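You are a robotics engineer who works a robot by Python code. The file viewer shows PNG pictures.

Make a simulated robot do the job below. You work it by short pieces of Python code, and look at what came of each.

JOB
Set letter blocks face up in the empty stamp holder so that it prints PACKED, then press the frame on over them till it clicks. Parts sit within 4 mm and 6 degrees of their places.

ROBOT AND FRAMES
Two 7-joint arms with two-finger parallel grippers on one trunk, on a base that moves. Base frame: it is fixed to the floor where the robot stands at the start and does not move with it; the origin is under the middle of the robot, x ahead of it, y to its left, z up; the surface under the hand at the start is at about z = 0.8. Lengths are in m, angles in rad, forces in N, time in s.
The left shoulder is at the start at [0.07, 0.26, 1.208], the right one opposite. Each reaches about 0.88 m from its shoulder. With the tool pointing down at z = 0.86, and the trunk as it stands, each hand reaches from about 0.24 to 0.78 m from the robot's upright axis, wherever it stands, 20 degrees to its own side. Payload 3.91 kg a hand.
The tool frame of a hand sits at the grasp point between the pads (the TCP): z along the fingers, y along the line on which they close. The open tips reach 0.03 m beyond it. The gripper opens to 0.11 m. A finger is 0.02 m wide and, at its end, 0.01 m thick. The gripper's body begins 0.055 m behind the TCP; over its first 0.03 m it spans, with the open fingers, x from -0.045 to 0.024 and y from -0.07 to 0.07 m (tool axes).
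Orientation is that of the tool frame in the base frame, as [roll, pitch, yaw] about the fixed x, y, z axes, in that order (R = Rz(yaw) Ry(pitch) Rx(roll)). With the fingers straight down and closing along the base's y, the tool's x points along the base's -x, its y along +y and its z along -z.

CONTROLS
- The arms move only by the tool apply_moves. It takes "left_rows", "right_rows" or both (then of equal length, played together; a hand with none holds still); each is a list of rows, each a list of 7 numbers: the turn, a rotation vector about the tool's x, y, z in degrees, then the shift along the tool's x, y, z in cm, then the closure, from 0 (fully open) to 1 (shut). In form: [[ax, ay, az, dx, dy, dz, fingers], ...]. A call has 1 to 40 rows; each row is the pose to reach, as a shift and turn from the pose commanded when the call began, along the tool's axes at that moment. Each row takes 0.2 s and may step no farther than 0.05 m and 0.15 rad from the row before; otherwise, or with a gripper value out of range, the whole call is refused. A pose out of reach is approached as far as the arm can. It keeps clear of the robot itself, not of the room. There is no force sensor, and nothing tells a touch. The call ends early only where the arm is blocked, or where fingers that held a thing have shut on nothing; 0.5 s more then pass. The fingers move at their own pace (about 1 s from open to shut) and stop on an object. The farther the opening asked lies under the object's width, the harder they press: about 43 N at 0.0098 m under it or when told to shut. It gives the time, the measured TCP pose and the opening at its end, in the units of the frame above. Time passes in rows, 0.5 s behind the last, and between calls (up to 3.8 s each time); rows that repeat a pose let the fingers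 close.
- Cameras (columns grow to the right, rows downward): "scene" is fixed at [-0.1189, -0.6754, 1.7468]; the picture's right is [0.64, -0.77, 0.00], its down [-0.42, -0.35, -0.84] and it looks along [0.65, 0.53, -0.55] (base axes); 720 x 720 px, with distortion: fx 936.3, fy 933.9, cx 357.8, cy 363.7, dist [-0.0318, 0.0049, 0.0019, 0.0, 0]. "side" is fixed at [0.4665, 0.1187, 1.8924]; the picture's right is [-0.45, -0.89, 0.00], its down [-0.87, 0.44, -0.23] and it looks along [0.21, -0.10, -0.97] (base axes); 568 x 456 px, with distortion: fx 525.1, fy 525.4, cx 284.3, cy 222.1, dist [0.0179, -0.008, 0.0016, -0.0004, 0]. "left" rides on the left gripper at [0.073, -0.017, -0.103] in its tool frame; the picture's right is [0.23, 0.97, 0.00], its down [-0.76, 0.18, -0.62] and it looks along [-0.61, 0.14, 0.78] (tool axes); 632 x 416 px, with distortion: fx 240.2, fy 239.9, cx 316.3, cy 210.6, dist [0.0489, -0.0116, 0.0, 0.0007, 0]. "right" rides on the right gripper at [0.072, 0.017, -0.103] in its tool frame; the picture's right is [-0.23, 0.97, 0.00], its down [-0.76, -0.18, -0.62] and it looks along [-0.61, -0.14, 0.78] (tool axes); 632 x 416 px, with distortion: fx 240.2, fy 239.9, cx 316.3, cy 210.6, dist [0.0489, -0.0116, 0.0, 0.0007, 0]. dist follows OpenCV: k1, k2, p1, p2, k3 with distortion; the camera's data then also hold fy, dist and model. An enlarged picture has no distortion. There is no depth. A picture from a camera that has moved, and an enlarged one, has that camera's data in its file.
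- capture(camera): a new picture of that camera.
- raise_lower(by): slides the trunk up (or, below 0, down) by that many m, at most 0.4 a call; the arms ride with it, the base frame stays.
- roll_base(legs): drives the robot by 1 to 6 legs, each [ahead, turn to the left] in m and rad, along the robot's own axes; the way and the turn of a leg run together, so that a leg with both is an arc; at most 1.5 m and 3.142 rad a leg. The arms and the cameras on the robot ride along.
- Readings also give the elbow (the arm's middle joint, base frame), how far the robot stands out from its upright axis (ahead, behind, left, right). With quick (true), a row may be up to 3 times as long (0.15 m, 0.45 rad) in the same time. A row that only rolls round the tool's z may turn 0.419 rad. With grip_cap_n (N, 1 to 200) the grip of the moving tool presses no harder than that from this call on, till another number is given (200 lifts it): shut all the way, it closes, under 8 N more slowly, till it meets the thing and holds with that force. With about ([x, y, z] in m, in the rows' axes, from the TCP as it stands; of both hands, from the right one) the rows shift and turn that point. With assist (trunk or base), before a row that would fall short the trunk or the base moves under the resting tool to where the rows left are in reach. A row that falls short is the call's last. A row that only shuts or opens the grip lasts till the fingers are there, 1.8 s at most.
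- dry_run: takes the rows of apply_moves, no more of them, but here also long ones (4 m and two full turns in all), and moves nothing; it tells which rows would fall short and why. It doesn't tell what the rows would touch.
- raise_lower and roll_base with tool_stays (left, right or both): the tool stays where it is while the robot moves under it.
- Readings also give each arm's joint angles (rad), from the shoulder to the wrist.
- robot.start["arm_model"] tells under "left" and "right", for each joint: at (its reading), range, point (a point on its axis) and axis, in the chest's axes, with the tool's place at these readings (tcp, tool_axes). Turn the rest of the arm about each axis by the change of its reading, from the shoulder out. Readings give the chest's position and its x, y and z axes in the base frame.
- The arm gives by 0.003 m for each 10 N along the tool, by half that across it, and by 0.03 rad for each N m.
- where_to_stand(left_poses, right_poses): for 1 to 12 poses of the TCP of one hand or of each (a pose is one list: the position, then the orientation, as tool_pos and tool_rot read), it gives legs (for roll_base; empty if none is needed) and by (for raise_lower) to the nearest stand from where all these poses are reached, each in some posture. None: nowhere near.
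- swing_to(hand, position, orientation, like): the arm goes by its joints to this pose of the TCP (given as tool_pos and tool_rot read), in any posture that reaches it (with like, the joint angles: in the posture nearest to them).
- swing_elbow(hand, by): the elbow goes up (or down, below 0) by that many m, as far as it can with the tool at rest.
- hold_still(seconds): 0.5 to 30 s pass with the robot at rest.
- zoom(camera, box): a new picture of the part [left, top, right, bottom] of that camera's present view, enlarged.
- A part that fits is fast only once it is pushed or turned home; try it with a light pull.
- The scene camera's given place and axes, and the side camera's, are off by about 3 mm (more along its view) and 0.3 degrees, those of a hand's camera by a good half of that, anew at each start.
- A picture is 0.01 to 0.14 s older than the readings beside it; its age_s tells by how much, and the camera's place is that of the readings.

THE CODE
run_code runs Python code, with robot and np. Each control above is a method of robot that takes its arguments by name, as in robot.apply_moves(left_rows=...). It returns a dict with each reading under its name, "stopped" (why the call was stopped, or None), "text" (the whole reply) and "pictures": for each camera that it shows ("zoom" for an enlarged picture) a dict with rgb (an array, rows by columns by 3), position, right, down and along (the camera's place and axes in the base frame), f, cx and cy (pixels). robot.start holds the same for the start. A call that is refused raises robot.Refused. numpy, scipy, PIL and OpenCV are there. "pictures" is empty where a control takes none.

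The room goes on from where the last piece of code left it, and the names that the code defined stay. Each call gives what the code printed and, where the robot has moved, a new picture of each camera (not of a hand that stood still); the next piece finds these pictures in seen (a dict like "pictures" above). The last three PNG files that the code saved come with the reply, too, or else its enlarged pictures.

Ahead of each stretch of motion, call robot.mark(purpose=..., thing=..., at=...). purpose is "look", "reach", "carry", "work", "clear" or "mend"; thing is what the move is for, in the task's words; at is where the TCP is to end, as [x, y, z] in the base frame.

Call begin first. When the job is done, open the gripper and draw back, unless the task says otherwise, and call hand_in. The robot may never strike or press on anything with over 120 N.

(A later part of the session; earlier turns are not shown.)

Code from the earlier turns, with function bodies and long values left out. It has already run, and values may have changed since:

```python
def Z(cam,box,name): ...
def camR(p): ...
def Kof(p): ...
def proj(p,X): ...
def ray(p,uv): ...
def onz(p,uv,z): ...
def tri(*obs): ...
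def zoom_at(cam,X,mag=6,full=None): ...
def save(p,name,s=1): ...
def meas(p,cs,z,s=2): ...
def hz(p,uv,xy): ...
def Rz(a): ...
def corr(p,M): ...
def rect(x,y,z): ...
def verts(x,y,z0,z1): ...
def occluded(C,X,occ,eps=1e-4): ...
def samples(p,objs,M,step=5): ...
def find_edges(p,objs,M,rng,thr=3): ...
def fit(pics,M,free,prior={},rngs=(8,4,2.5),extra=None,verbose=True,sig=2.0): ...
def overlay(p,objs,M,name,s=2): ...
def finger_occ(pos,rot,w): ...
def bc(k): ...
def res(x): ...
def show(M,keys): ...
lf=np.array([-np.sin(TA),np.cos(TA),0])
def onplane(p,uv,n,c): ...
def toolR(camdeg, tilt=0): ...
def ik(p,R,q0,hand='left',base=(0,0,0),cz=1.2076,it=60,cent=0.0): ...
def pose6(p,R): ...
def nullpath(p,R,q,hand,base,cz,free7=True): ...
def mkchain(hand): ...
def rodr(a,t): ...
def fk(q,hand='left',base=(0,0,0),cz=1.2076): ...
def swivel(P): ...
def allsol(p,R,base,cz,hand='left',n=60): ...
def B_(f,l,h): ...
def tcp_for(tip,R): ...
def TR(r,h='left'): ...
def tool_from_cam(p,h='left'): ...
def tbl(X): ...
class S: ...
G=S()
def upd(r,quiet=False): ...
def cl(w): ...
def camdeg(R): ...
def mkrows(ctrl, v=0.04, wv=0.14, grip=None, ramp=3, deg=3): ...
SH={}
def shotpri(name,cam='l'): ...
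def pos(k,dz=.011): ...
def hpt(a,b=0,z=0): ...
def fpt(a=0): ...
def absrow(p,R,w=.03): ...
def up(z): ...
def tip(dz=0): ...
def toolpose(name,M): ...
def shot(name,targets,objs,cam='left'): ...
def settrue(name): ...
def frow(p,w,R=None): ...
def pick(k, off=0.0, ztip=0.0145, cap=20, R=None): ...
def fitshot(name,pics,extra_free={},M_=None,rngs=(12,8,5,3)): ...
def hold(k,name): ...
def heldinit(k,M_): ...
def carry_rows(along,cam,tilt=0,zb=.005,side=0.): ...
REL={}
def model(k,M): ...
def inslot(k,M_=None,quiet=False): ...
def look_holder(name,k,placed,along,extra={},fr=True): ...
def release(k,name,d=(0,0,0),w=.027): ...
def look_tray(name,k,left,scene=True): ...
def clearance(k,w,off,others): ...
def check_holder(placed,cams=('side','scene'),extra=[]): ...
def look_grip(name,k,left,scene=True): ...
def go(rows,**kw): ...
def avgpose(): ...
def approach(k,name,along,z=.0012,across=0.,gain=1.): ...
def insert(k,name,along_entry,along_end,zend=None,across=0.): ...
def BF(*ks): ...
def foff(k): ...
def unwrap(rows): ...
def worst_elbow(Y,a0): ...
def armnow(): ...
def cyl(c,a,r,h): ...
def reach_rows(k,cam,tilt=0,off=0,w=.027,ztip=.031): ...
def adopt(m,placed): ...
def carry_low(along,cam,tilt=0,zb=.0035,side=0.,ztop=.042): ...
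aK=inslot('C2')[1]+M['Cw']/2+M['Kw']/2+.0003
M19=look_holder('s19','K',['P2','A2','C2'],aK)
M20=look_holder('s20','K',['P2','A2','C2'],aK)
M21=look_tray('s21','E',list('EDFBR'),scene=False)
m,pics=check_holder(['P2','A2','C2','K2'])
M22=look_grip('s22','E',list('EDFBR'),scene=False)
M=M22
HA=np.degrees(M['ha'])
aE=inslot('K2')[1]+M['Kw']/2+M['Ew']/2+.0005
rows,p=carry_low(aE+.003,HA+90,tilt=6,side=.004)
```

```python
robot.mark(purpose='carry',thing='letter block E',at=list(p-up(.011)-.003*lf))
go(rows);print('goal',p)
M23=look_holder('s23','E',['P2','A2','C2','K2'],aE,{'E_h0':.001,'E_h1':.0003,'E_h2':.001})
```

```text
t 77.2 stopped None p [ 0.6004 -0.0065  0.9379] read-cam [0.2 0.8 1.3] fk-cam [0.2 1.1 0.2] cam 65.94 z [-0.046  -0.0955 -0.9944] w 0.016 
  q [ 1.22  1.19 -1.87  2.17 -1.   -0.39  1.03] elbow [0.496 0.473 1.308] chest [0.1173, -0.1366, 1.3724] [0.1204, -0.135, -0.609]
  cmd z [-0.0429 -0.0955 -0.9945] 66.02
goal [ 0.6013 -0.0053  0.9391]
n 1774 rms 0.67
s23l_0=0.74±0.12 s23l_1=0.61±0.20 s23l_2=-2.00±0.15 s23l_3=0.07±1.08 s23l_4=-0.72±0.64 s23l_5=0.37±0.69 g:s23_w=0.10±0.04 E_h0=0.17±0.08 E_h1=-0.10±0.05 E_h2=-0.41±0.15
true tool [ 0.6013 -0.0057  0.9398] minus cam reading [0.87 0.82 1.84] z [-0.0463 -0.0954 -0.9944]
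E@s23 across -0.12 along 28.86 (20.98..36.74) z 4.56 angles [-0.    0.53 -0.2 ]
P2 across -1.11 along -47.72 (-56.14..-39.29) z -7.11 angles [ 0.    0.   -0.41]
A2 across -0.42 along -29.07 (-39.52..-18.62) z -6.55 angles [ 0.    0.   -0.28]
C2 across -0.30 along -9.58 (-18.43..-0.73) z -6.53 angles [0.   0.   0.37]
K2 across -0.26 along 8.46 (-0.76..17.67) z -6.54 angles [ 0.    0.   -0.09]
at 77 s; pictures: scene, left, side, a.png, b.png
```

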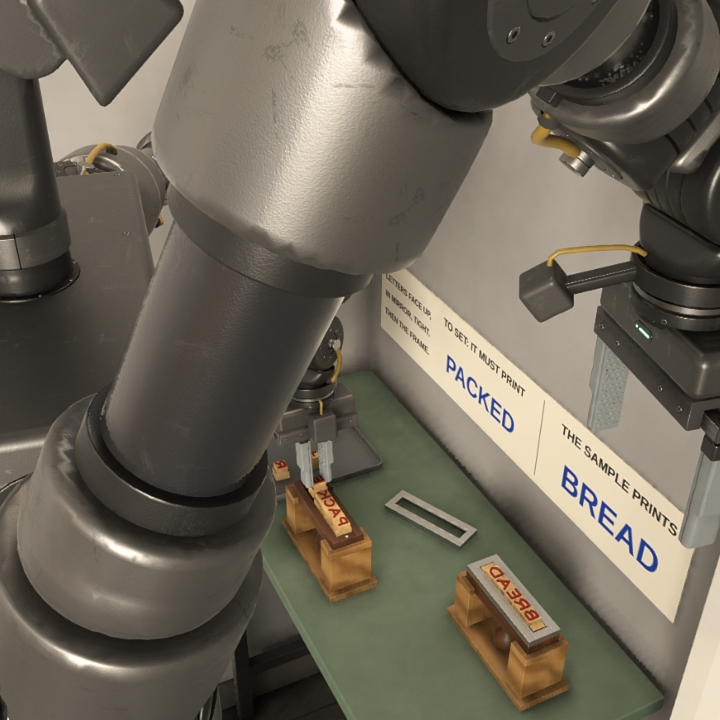

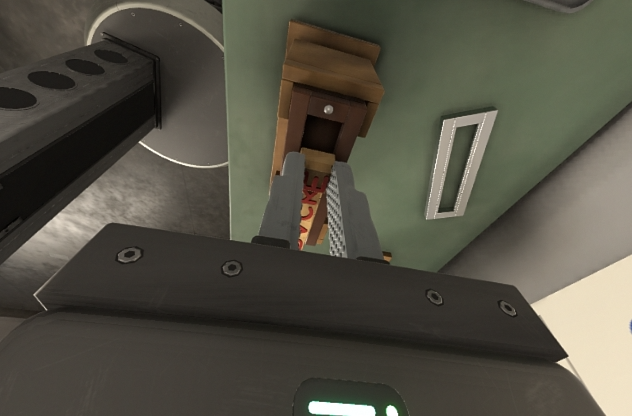

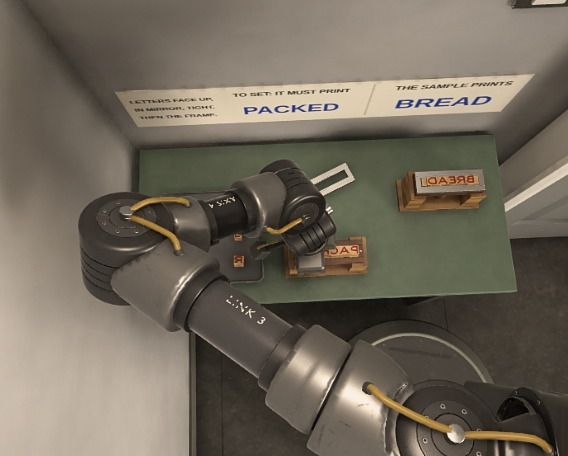

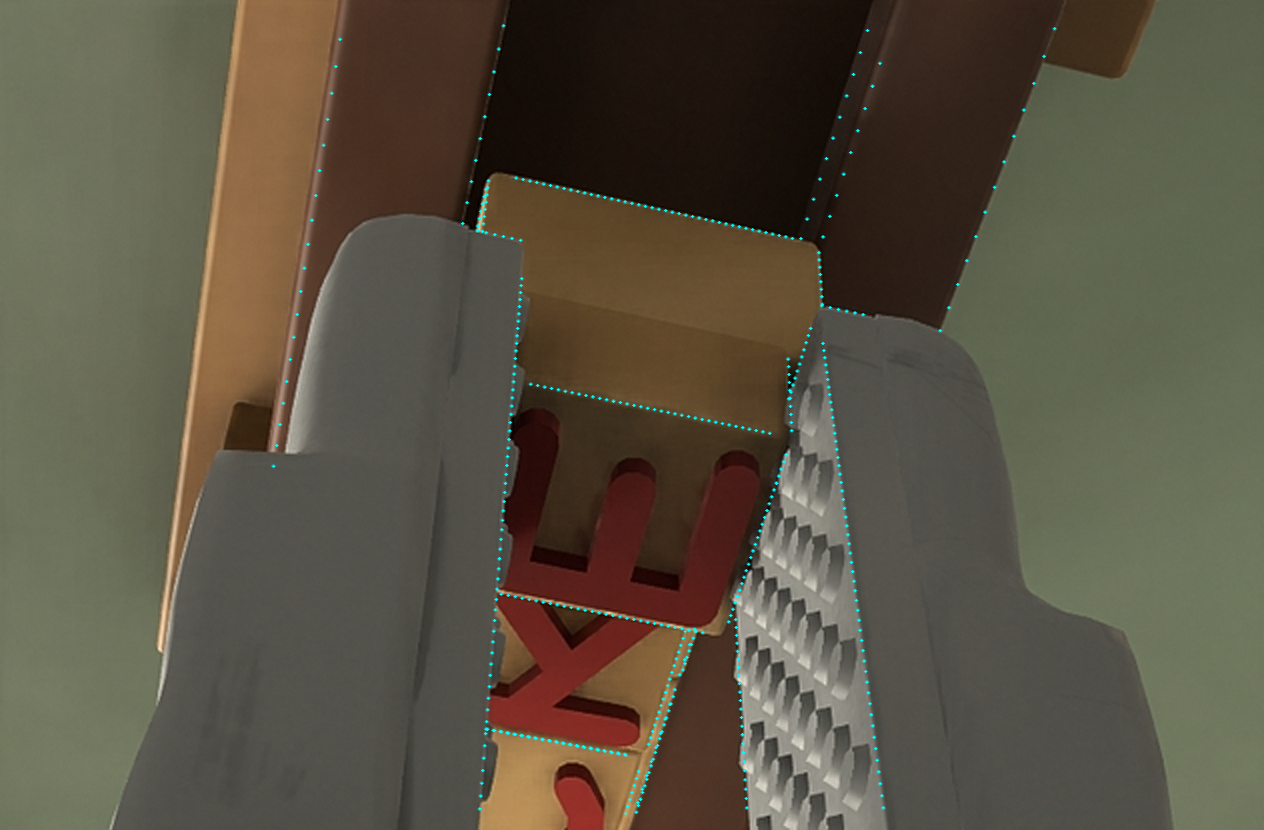

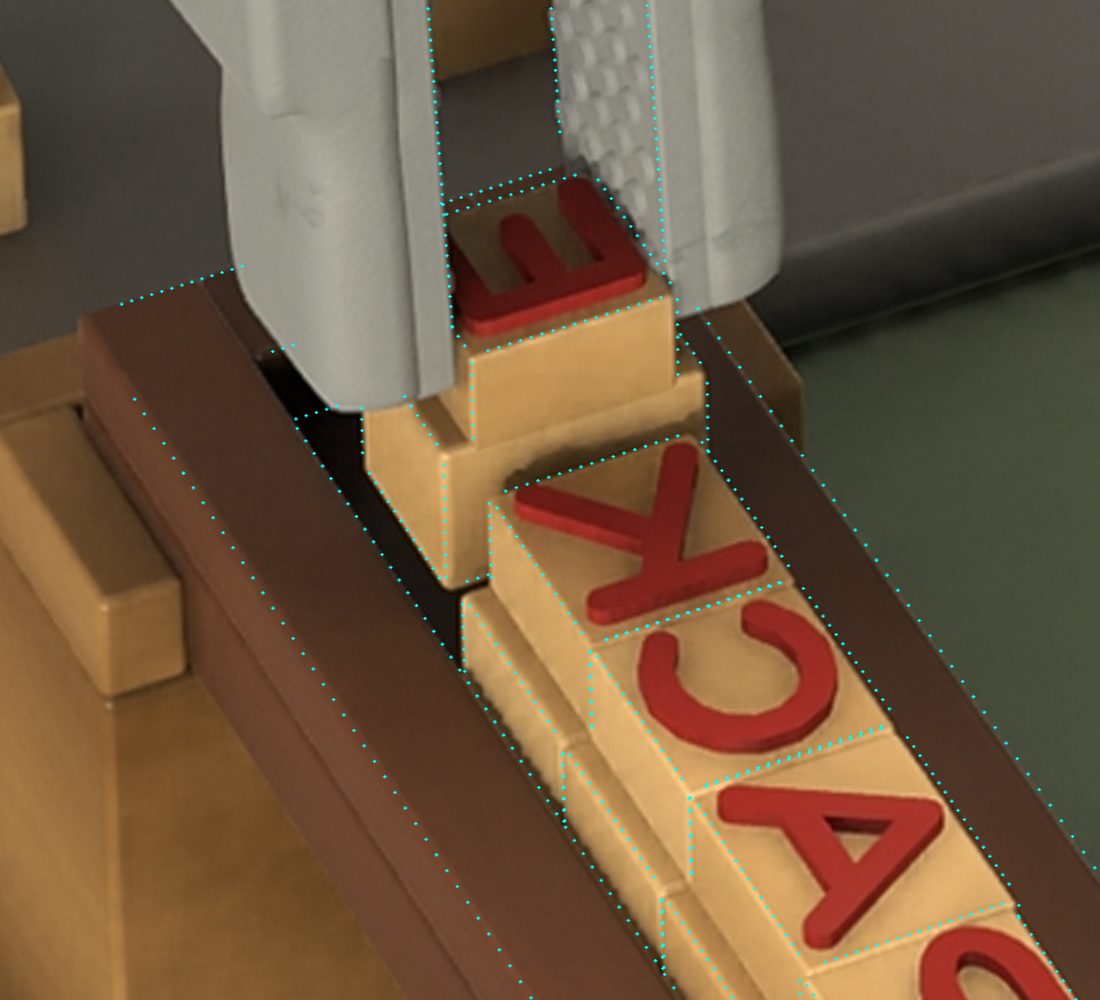

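```python
M=M23
insert('E','s23',aE+.002,aE-.0003,across=-.0002,zend=-.0069)
M24=look_holder('s24','E',['P2','A2','C2','K2'],aE)
```

```text
t 78.6 stopped None p [ 0.6007 -0.0075  0.9272] read-cam [-0.3 -1.1 -0.4] fk-cam [-0.7 -0.6 -0.2] cam 65.8 z [-0.0446 -0.0952 -0.9945] w 0.016 
  q [ 1.19  1.18 -1.88  2.14 -0.96 -0.41  1.01] elbow [0.497 0.47  1.302] chest [0.1172, -0.1366, 1.3725] [0.1204, -0.135, -0.609]
  cmd z [-0.0431 -0.0955 -0.9945] 65.98
goal [ 0.5999 -0.0085  0.9283]
n 1688 rms 0.7
s24l_0=-0.86±0.09 s24l_1=0.59±0.19 s24l_2=-0.74±0.09 s24l_3=0.37±1.12 s24l_4=0.31±0.50 s24l_5=0.47±0.76 g:s24_w=0.09±0.04
true tool [ 0.5999 -0.0072  0.9281] minus cam reading [-0.75  0.28  0.93] z [-0.044  -0.0949 -0.9945]
E@s24 across -0.64 along 26.94 (19.06..34.82) z -7.11 angles [ 0.08  0.41 -0.3 ]
P2 across -1.11 along -47.72 (-56.14..-39.29) z -7.11 angles [ 0.    0.   -0.41]
A2 across -0.42 along -29.07 (-39.52..-18.62) z -6.55 angles [ 0.    0.   -0.28]
C2 across -0.30 along -9.58 (-18.43..-0.73) z -6.53 angles [0.   0.   0.37]
K2 across -0.26 along 8.46 (-0.76..17.67) z -6.54 angles [ 0.    0.   -0.09]
at 79 s; pictures: scene, left, side, a.png, b.png
```

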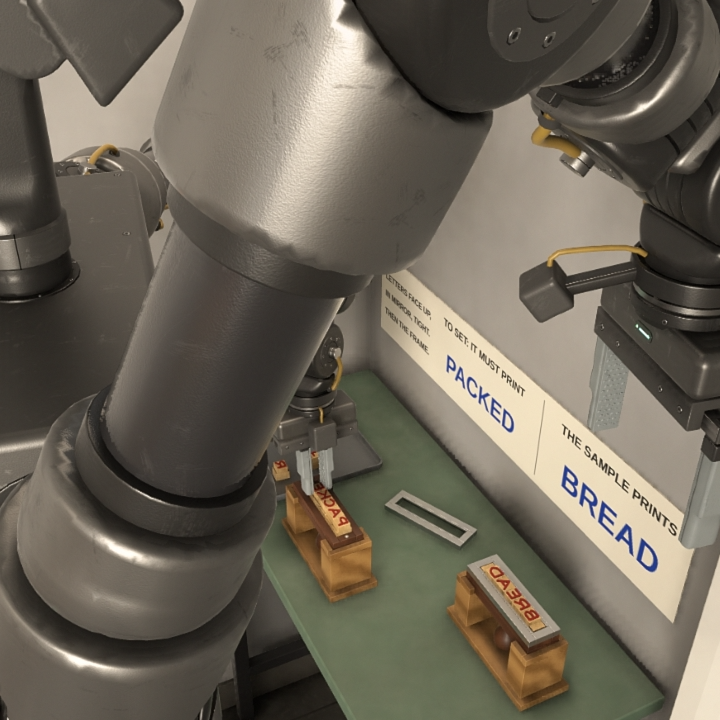

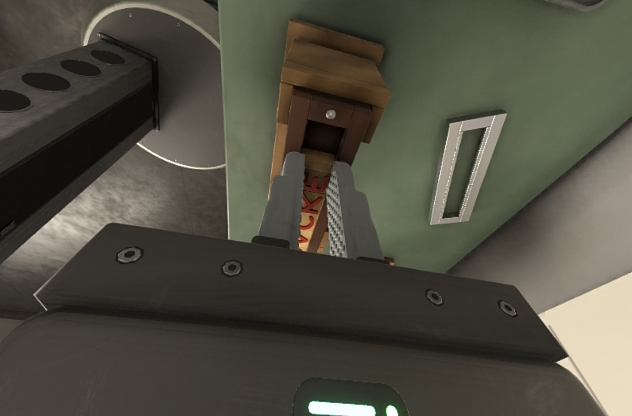

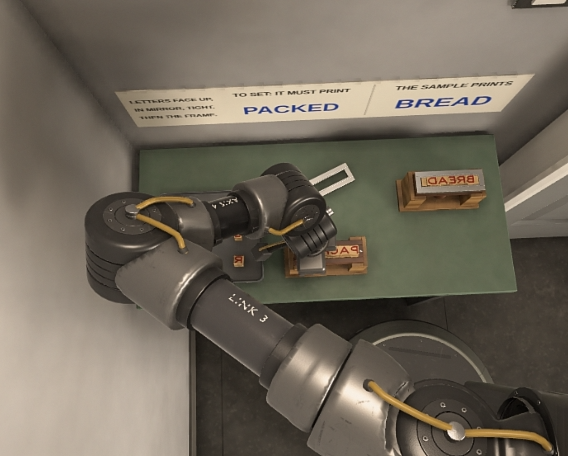

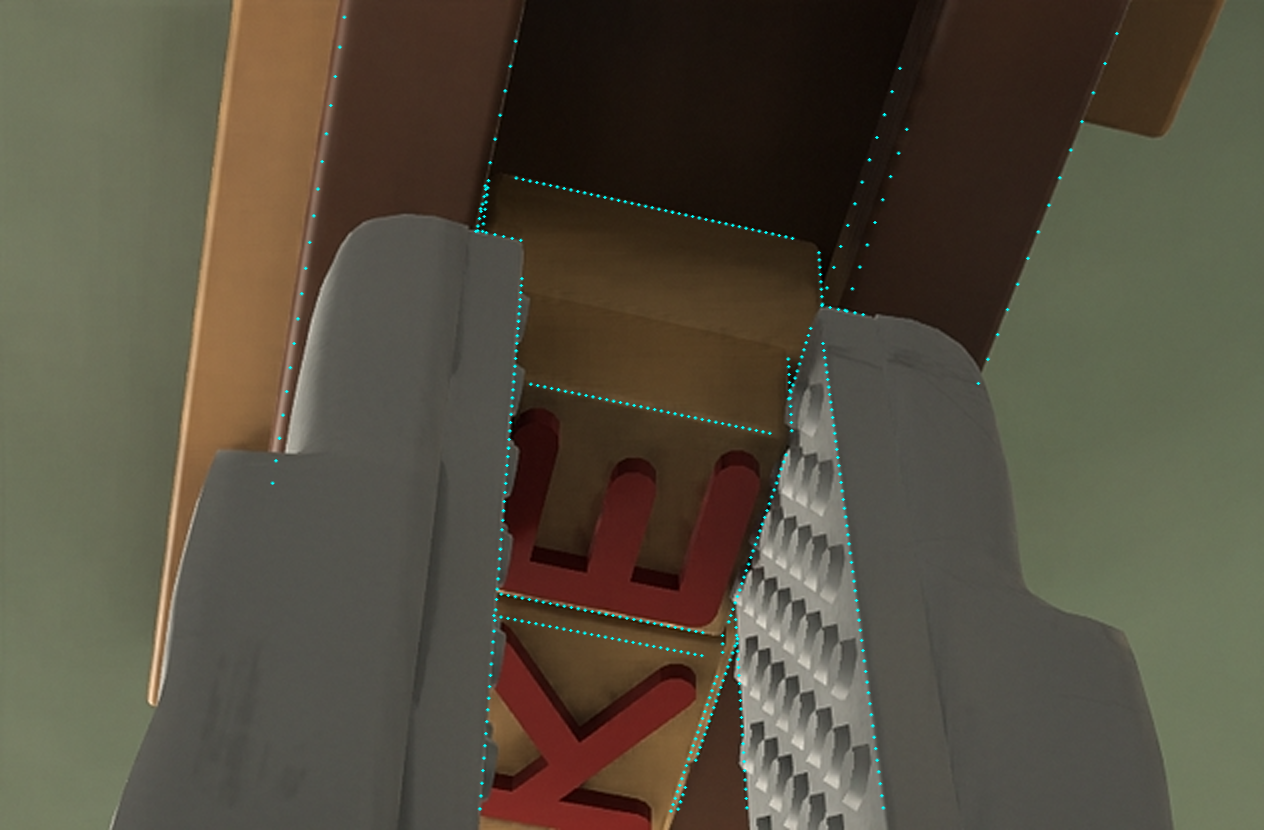

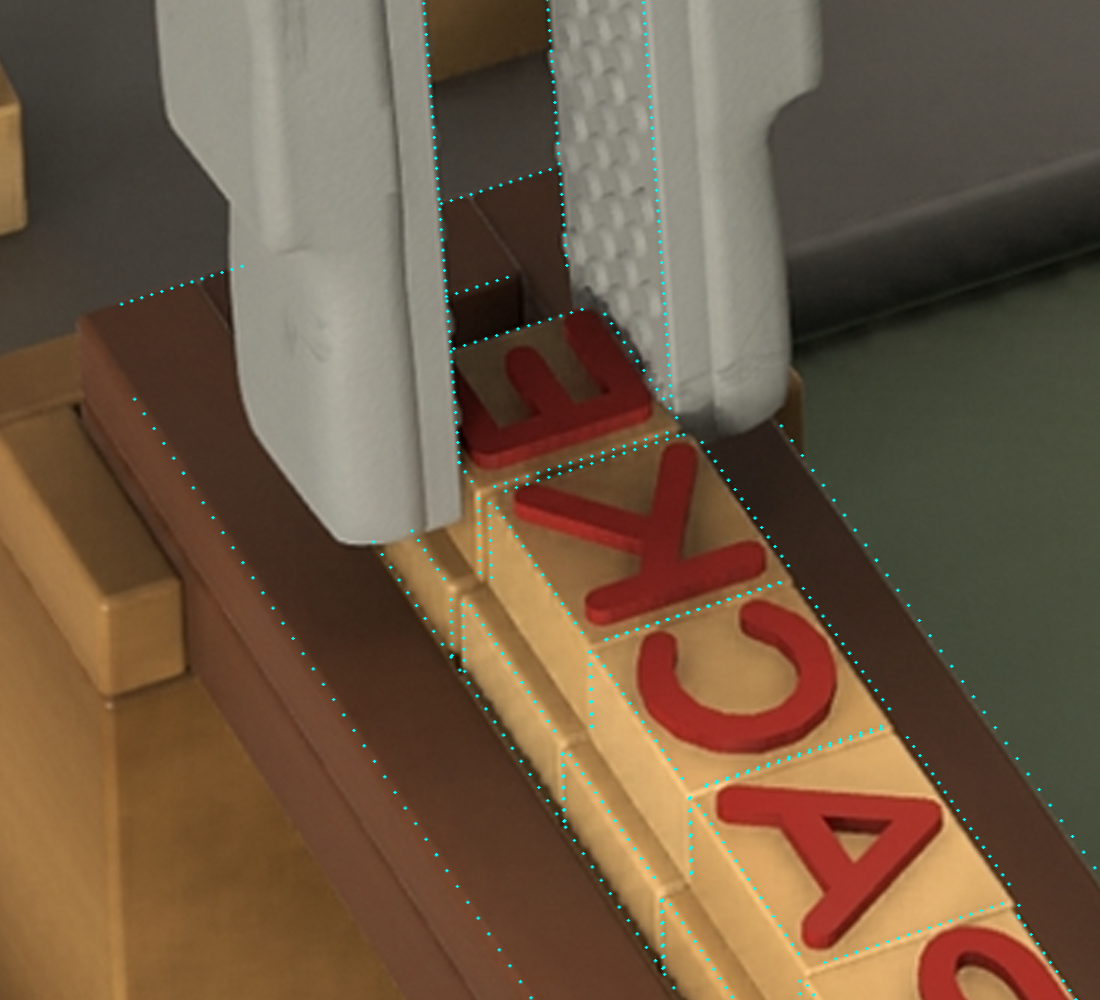

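```python
M=M24;settrue('s24');d=Rz(M['ha'])@[.0003,-.0016,0]
go([frow(G.p+.6*d,0),frow(G.p+d,0)])
M25=look_holder('s25','E',['P2','A2','C2','K2'],aE)
```

```text
t 79.1 stopped None p [ 0.6005 -0.0102  0.9289] read-cam [ 0.9  2.6 -2.7] fk-cam [-1.1  2.1 -2.3] cam 65.84 z [-0.0457 -0.094  -0.9945] w 0.016 
  q [ 1.19  1.17 -1.88  2.14 -0.97 -0.41  1.01] elbow [0.502 0.466 1.301] chest [0.1172, -0.1364, 1.3724] [0.1204, -0.135, -0.609]
  cmd z [-0.0434 -0.0952 -0.9945] 65.96
n 1584 rms 0.74
s25l_0=-2.57±0.10 s25l_1=0.91±0.23 s25l_2=-1.32±0.11 s25l_3=-1.00±1.41 s25l_4=1.44±0.60 s25l_5=0.03±1.07 g:s25_w=0.07±0.04
true tool [ 0.5982 -0.0096  0.9306] minus cam reading [-2.27  0.62  1.73] z [-0.0447 -0.0952 -0.9944]
E@s25 across -1.23 along 24.07 (16.19..31.95) z -4.58 angles [ 0.04  0.45 -0.2 ]
P2 across -1.11 along -47.72 (-56.14..-39.29) z -7.11 angles [ 0.    0.   -0.41]
A2 across -0.42 along -29.07 (-39.52..-18.62) z -6.55 angles [ 0.    0.   -0.28]
C2 across -0.30 along -9.58 (-18.43..-0.73) z -6.53 angles [0.   0.   0.37]
K2 across -0.26 along 8.46 (-0.76..17.67) z -6.54 angles [ 0.    0.   -0.09]
at 79 s; pictures: scene, side, a.png, b.png
```

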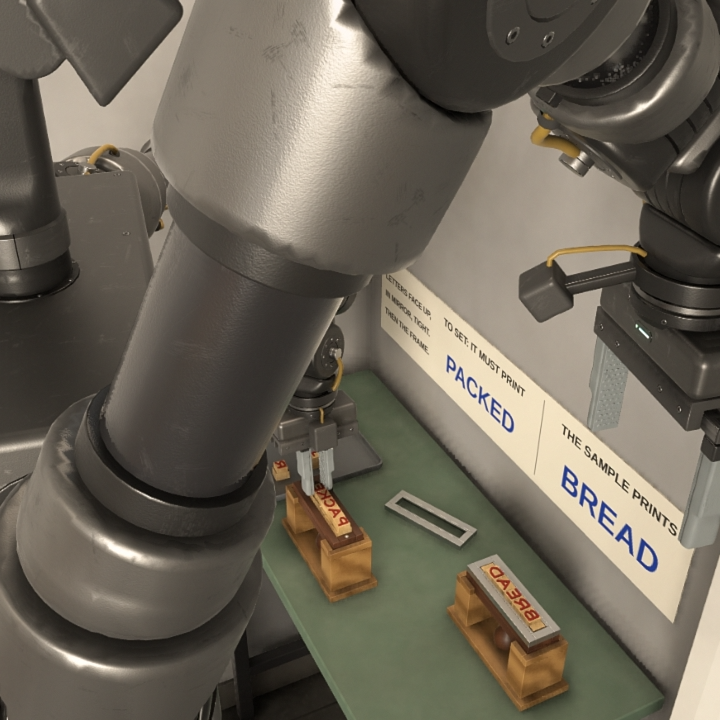

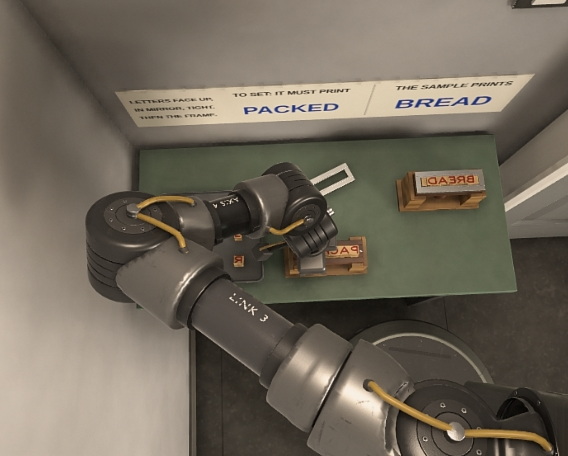

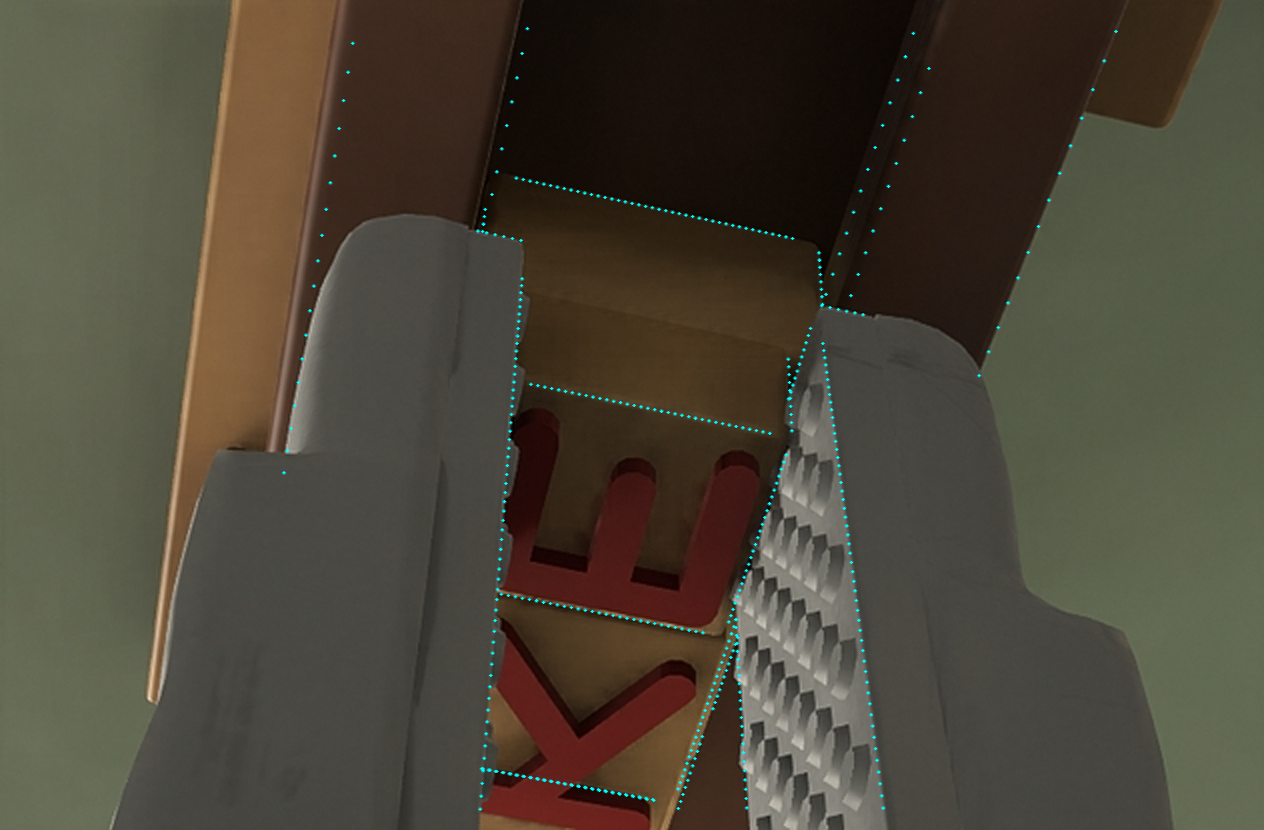

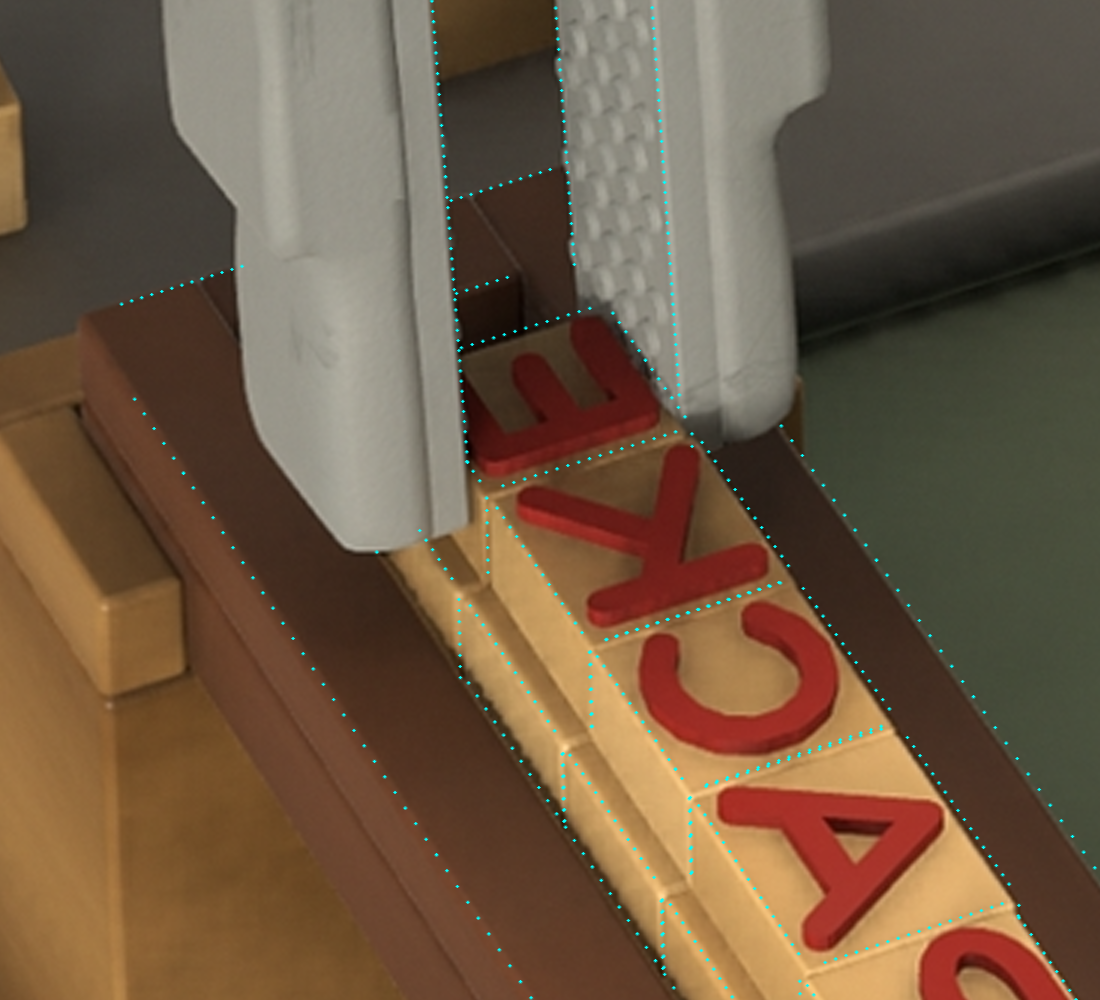

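```python
_fitshot=fitshot
def fitshot(name,pics,extra_free={},M_=None,rngs=(12,8,5,3)):
    M_=dict(M if M_ is None else M_)
    if f'{name}l_0' not in M_:
        d=((G.pc+G.pt+G.pk)/3-G.pc)@camR(G.full);M_.update({f'{name}l_{i}':d[i] for i in range(3)})
    return _fitshot(name,pics,extra_free,M_,rngs)
M25=fitshot('s25',SH['s25']);inslot('E@s25',M25);M=M25
release('E','s25')
rows,p=reach_rows('D',np.degrees(M['Da'])+90,off=foff('D'));worst_elbow(mkrows.Y[3::3],mkrows.a0)
robot.mark(purpose='reach',thing='letter block D',at=list(p-up(.015)))
go(rows);print('goal',p)
M26=look_tray('s26','D',list('DFBR'))
M=M26
m,pics=check_holder(['P2','A2','C2','K2','E2']);overlay(*pics[0],m,'c');picsE=pics
```

```text
n 1719 rms 0.7
s25l_0=-1.15±0.10 s25l_1=-1.45±0.18 s25l_2=-0.99±0.11 s25l_3=1.84±1.11 s25l_4=-0.16±0.54 s25l_5=0.08±0.74 g:s25_w=0.09±0.04
true tool [ 0.5997 -0.0081  0.9285] minus cam reading [-0.8   2.1  -0.43] z [-0.0454 -0.0922 -0.9947]
E@s25 across -0.57 along 26.13 (18.26..34.01) z -6.75 angles [ 0.18  0.55 -0.27]
t 80.6 stopped None p [ 0.5989 -0.0094  0.9488] read-cam [ 0.1  1.2 -1.2] fk-cam [-1.1  1.4 -1.5] cam 65.71 z [-0.0446 -0.0973 -0.9943] w 0.027 
  q [ 1.23  1.2  -1.86  2.2  -1.03 -0.39  1.06] elbow [0.493 0.476 1.308] chest [0.1169, -0.1366, 1.3724] [0.1204, -0.135, -0.609]
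  cmd z [-0.0434 -0.0955 -0.9945] 65.92
[0.566 0.269 0.955] [ 1.28  1.24 -1.85  2.11 -1.07 -0.29  0.61] elbow lf 0.482 worst 0.486 J5 0.303 J6 0.285 body 0.387 0.633
[0.586 0.307 0.943] [ 1.28  1.26 -1.87  1.98 -1.06 -0.23  0.06] elbow lf 0.485 worst 0.49 J5 0.332 J6 0.317 body 0.413 0.664
[0.607 0.35  0.921] [ 1.26  1.26 -1.9   1.81 -1.   -0.19 -0.5 ] elbow lf 0.486 worst 0.491 J5 0.365 J6 0.353 body 0.427 0.706
[0.631 0.396 0.901] [ 1.25  1.25 -1.94  1.61 -0.92 -0.11 -1.05] elbow lf 0.484 worst 0.489 J5 0.403 J6 0.396 body 0.454 0.735
[0.655 0.444 0.89 ] [ 1.26  1.22 -2.    1.4  -0.85  0.01 -1.6 ] elbow lf 0.479 worst 0.485 J5 0.442 J6 0.443 body 0.506 0.764
[0.679 0.49  0.877] [ 1.24  1.16 -2.07  1.14 -0.78  0.18 -2.09] elbow lf 0.464 worst 0.47 J5 0.477 J6 0.49 body 0.548 0.777
t 85.2 stopped None p [0.8299 0.1765 0.8648] read-cam [-0.9  0.3  0. ] fk-cam [-1.4 -0.3 -0.7] cam -74.33 z [-0.0012 -0.0013 -1.    ] w 0.027 
  q [ 1.24  1.11 -2.16  1.06 -0.7   0.25 -2.14] elbow [0.513 0.454 1.294] chest [0.1174, -0.1364, 1.3719] [0.1204, -0.135, -0.609]
  cmd z [-0.0002 -0.0003 -1.    ] -74.26
goal [0.828  0.1769 0.8652]
n 854 rms 0.78
s26l_0=0.97±0.25 s26l_1=0.44±0.21 s26l_2=-0.68±0.14 s26l_3=1.58±1.25 s26l_4=0.97±1.46 s26l_5=1.03±1.12 g:s26_w=0.49±0.06
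true tool [0.829  0.1757 0.8654] minus cam reading [-0.84 -0.74  0.69] z [-0.0016 -0.0034 -1.    ]
block in tool mm [-3.1129  0.545  45.1192] yaw diff -0.06839515970254695
n 1217 rms 0.67
holder moved [0.09 0.01 0.  ] -0.09
P2 across -1.20 along -47.70 (-56.13..-39.27) z -7.12 angles [ 0.    0.   -0.14]
A2 across -0.55 along -29.09 (-39.54..-18.64) z -6.49 angles [ 0.    0.   -0.25]
C2 across -0.27 along -9.62 (-18.46..-0.77) z -6.51 angles [ 0.   0.  -0.2]
K2 across -0.10 along 8.71 (-0.51..17.92) z -6.28 angles [ 0.    0.   -0.46]
E2 across -0.21 along 26.23 (18.35..34.11) z -7.15 angles [0.   0.   1.38]
at 85 s; pictures: scene, left, side, a.png, b.png, c.png
```

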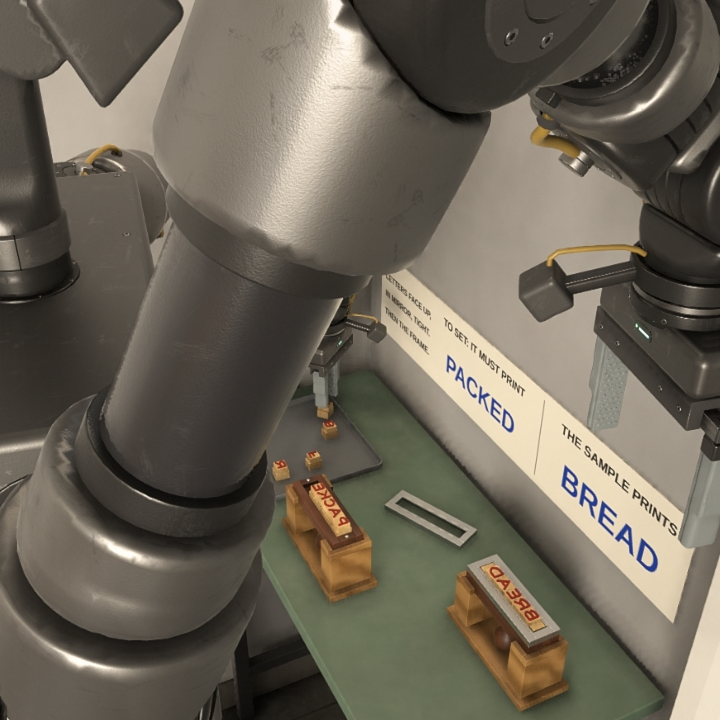

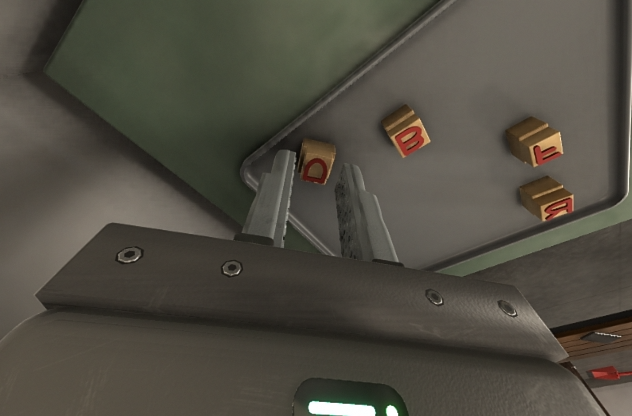

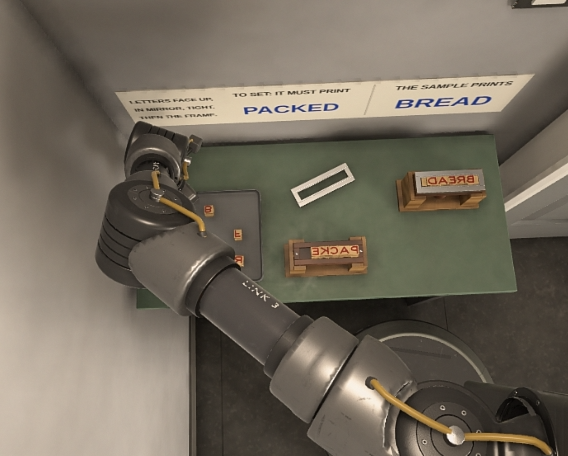

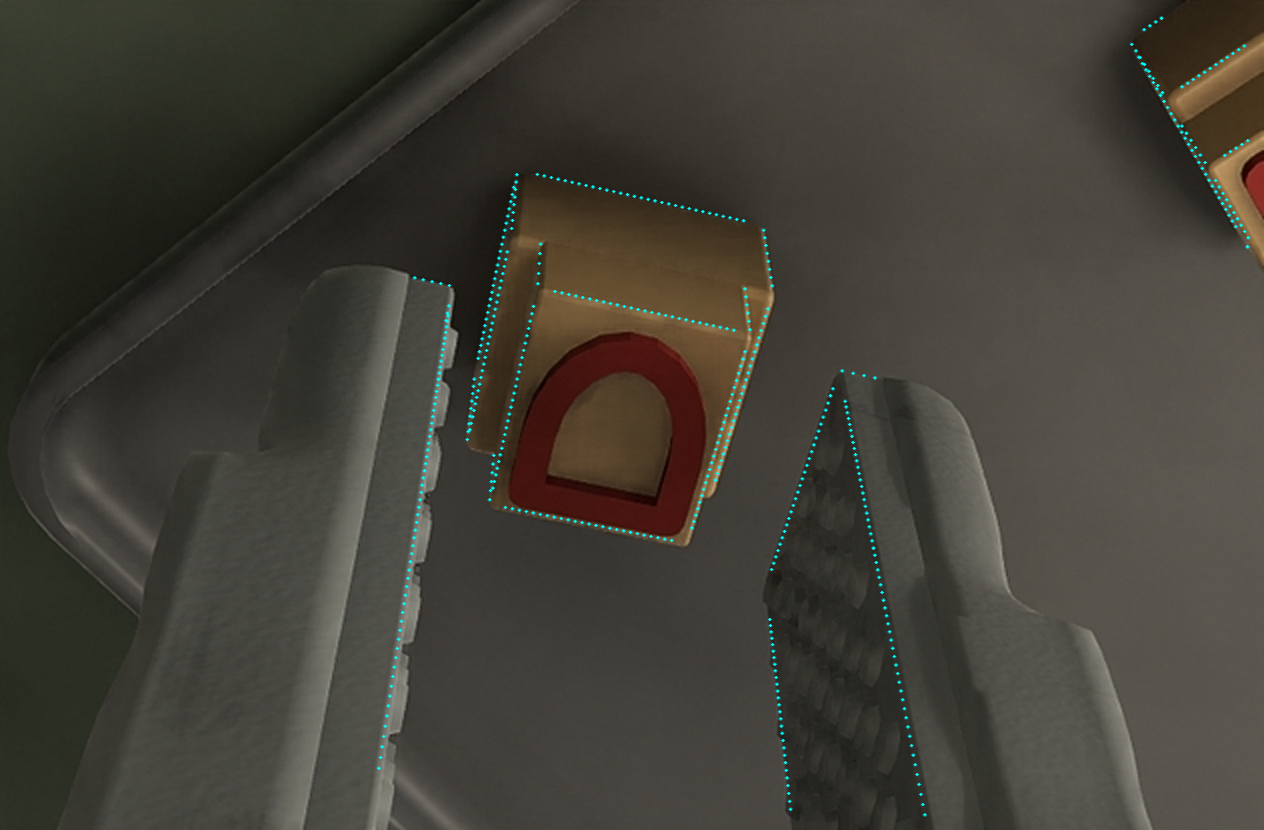

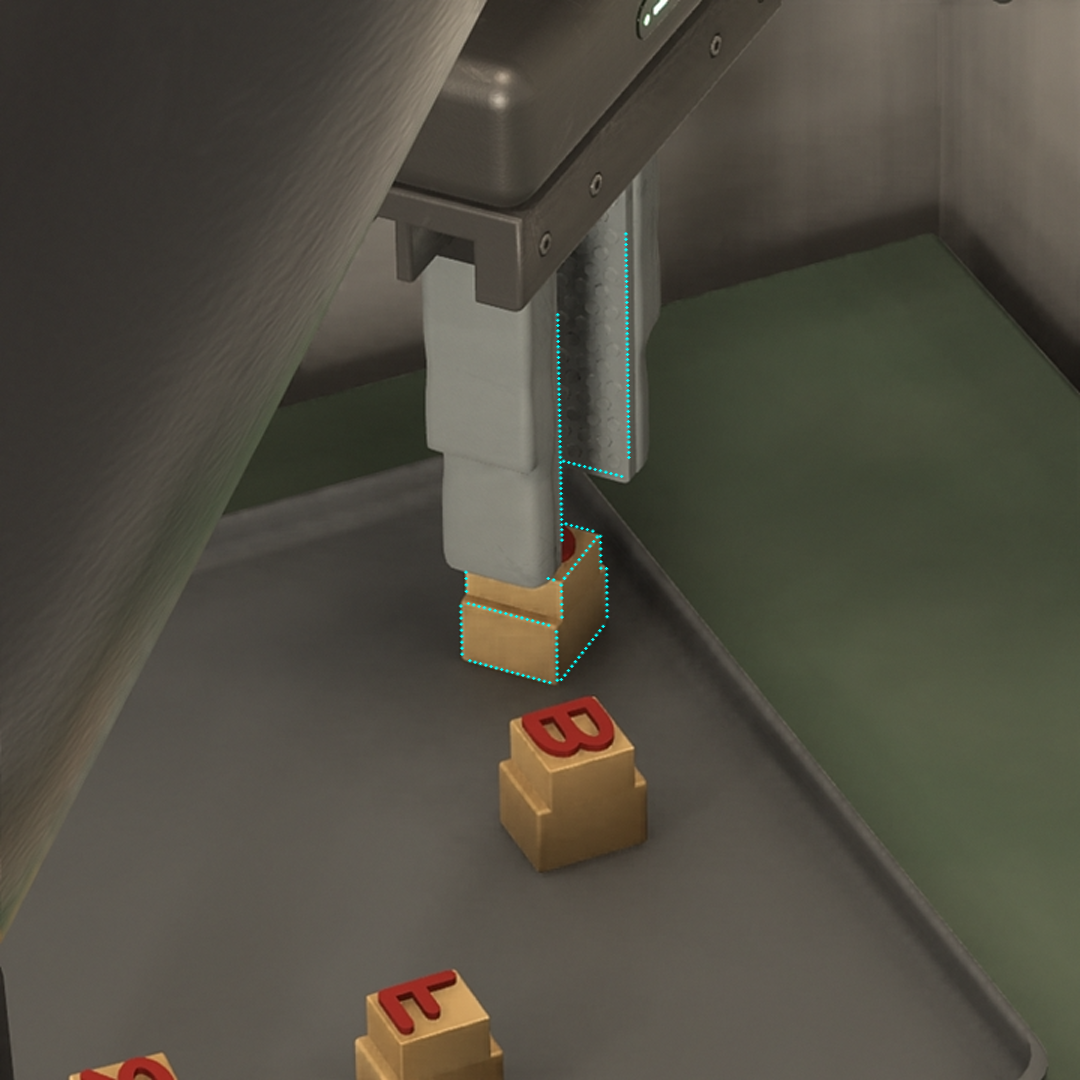

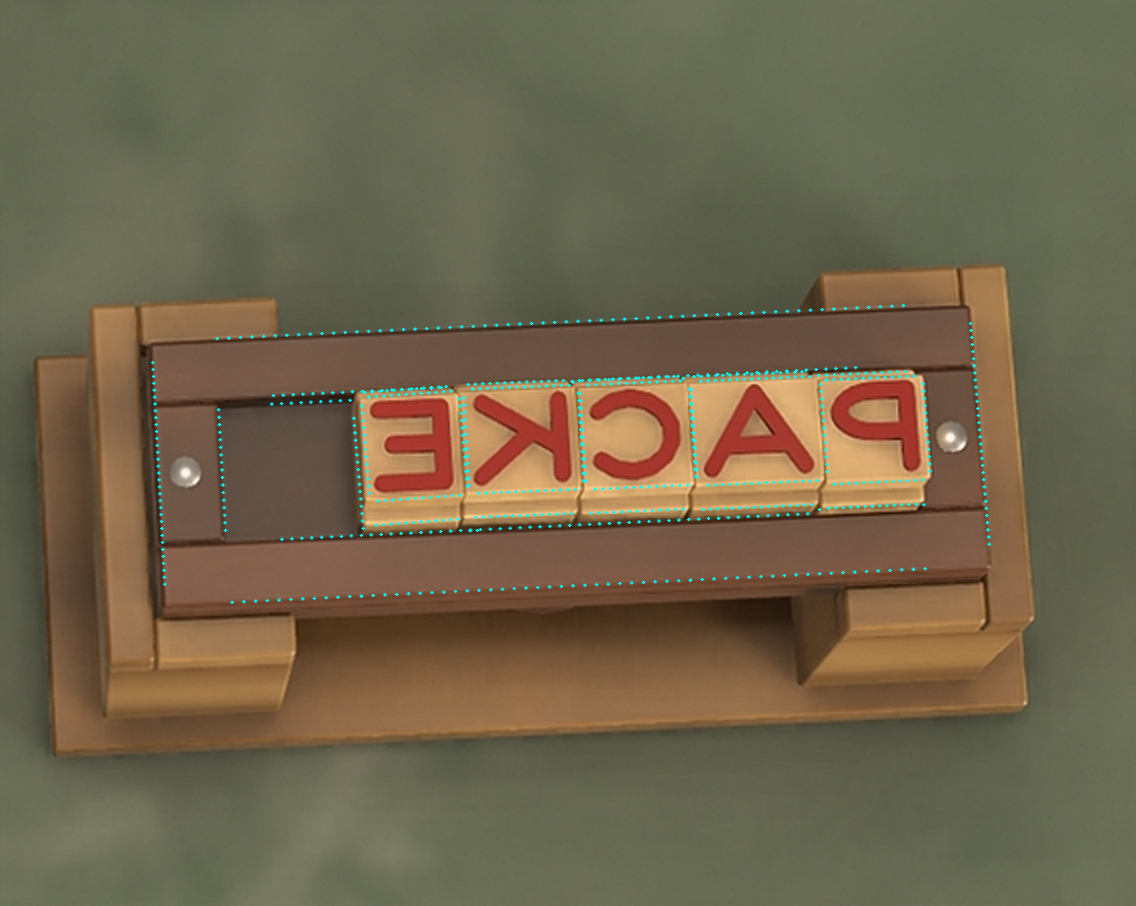

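```python
adopt(m,['P2','A2','C2','K2','E2'])
settrue('s26');pick('D',off=foff('D')+.0003,ztip=.0155)
M27=look_grip('s27','D',list('DFBR'))
M=M27
hold('D','s27');REL['D']=G.rel;settrue('s27');G.R=G.Rcmd
assert .015<G.w<.0175
HA=np.degrees(M['ha'])
aD=inslot('E2')[1]+M['Ew']/2+M['Dw']/2+.0003
rows,p=carry_low(aD+.003,HA+90,side=.005,zb=.004)
print(np.array([[*((y[:3]-up(.045)-hpt(0))@Rz(M['ha'])*1e3).round(1),y[3]] for y in mkrows.Y]));worst_elbow(mkrows.Y[1::2],mkrows.a0)
```

```text
pick shift mm [ -0.8686   0.9458 -15.7265]
t 87.7 stopped None p [0.8276 0.1773 0.848 ] read-cam [1.2 0.5 0.8] fk-cam [0.3 0.8 0.3] cam -74.22 z [-0.0016 -0.0001 -1.    ] w 0.016 
  q [ 1.19  1.08 -2.15  1.01 -0.66  0.27 -2.14] elbow [0.517 0.448 1.28 ] chest [0.1185, -0.1364, 1.3723] [0.1204, -0.135, -0.609]
  cmd z [-0.0005 -0.0002 -1.    ] -74.23
goal [0.8282 0.1767 0.8497] err [-0.6  0.7 -1.8]
n 898 rms 0.65
s27l_0=-0.49±0.26 s27l_1=0.60±0.22 s27l_2=-1.04±0.16 s27l_3=1.20±1.42 s27l_4=0.40±1.55 s27l_5=0.52±1.34 g:s27_w=0.18±0.05 Dx=827.73±0.09 Dy=178.61±0.11 Da=-164.24° Dz=804.35±0.13
true tool [0.8281 0.1773 0.8491] minus cam reading [ 0.53 -0.05  1.1 ] z [-0.0016 -0.0014 -1.    ]
in hand [-1.4315 -0.0559 44.7   ] [179.9474  -0.1115  90.0129]
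E2 across -0.21 along 26.23 (18.35..34.11) z -7.15 angles [0.   0.   1.38]
[[132.4    295.1    -76.5      0.1528]
 [130.9    292.4    -58.6      2.323 ]
 [125.9    283.     -44.       9.0613]
 [119.4    270.8    -38.      16.8576]
 [112.1    257.3    -34.6     24.6407]
 [104.4    243.1    -31.6     32.4005]
 [ 96.6    228.4    -28.3     40.1469]
 [ 88.8    213.9    -24.1     47.8875]
 [ 81.1    199.6    -18.5     55.6252]
 [ 73.7    185.8    -11.      63.3581]
 [ 66.6    172.7     -1.9     71.0832]
 [ 59.7    159.9      8.1     78.8046]
 [ 52.9    147.3     18.      86.5315]
 [ 45.9    134.6     27.1     94.2732]
 [ 38.7    121.7     34.3    102.0337]
 [ 31.3    108.3     39.     109.8075]
 [ 23.5     94.7     41.3    117.5848]
 [ 15.6     80.7     41.     125.3576]
 [  7.5     66.7     37.1    133.1085]
 [  1.1     55.1     24.7    139.1571]
 [  0.1     50.3      9.     140.1802]
 [  0.1     48.7      3.7    140.1918]]
[0.682 0.497 0.875] [ 1.26  1.14 -2.14  1.11 -0.74  0.22 -2.11] elbow lf 0.462 worst 0.469 J5 0.481 J6 0.497 body 0.554 0.779
[0.67  0.475 0.895] [ 1.3   1.21 -2.06  1.28 -0.83  0.1  -1.83] elbow lf 0.478 worst 0.484 J5 0.468 J6 0.476 body 0.537 0.776
[0.656 0.448 0.902] [ 1.28  1.25 -1.99  1.43 -0.87  0.   -1.5 ] elbow lf 0.486 worst 0.491 J5 0.448 J6 0.448 body 0.51 0.763
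[0.64  0.418 0.909] [ 1.26  1.28 -1.94  1.58 -0.91 -0.09 -1.14] elbow lf 0.491 worst 0.496 J5 0.425 J6 0.419 body 0.477 0.741
[0.625 0.39  0.922] [ 1.26  1.3  -1.89  1.71 -0.97 -0.16 -0.78] elbow lf 0.495 worst 0.499 J5 0.401 J6 0.391 body 0.452 0.723
[0.611 0.364 0.941] [ 1.28  1.32 -1.85  1.85 -1.04 -0.22 -0.4 ] elbow lf 0.498 worst 0.501 J5 0.378 J6 0.365 body 0.448 0.7
[0.597 0.339 0.96 ] [ 1.3   1.32 -1.82  1.98 -1.12 -0.26 -0.01] elbow lf 0.498 worst 0.501 J5 0.353 J6 0.339 body 0.438 0.671
[0.582 0.313 0.972] [ 1.3   1.31 -1.8   2.09 -1.17 -0.29  0.39] elbow lf 0.494 worst 0.497 J5 0.327 J6 0.313 body 0.419 0.645
[0.567 0.285 0.974] [ 1.29  1.26 -1.8   2.18 -1.2  -0.34  0.79] elbow lf 0.486 worst 0.489 J5 0.298 J6 0.285 body 0.392 0.629
[0.552 0.26  0.958] [ 1.24  1.19 -1.82  2.21 -1.18 -0.42  1.13] elbow lf 0.472 worst 0.476 J5 0.273 J6 0.26 body 0.36 0.611
[0.551 0.253 0.937] [ 1.19  1.16 -1.83  2.17 -1.13 -0.46  1.12] elbow lf 0.464 worst 0.47 J5 0.268 J6 0.253 body 0.353 0.609
at 88 s; pictures: scene, left, side, a.png, b.png
```

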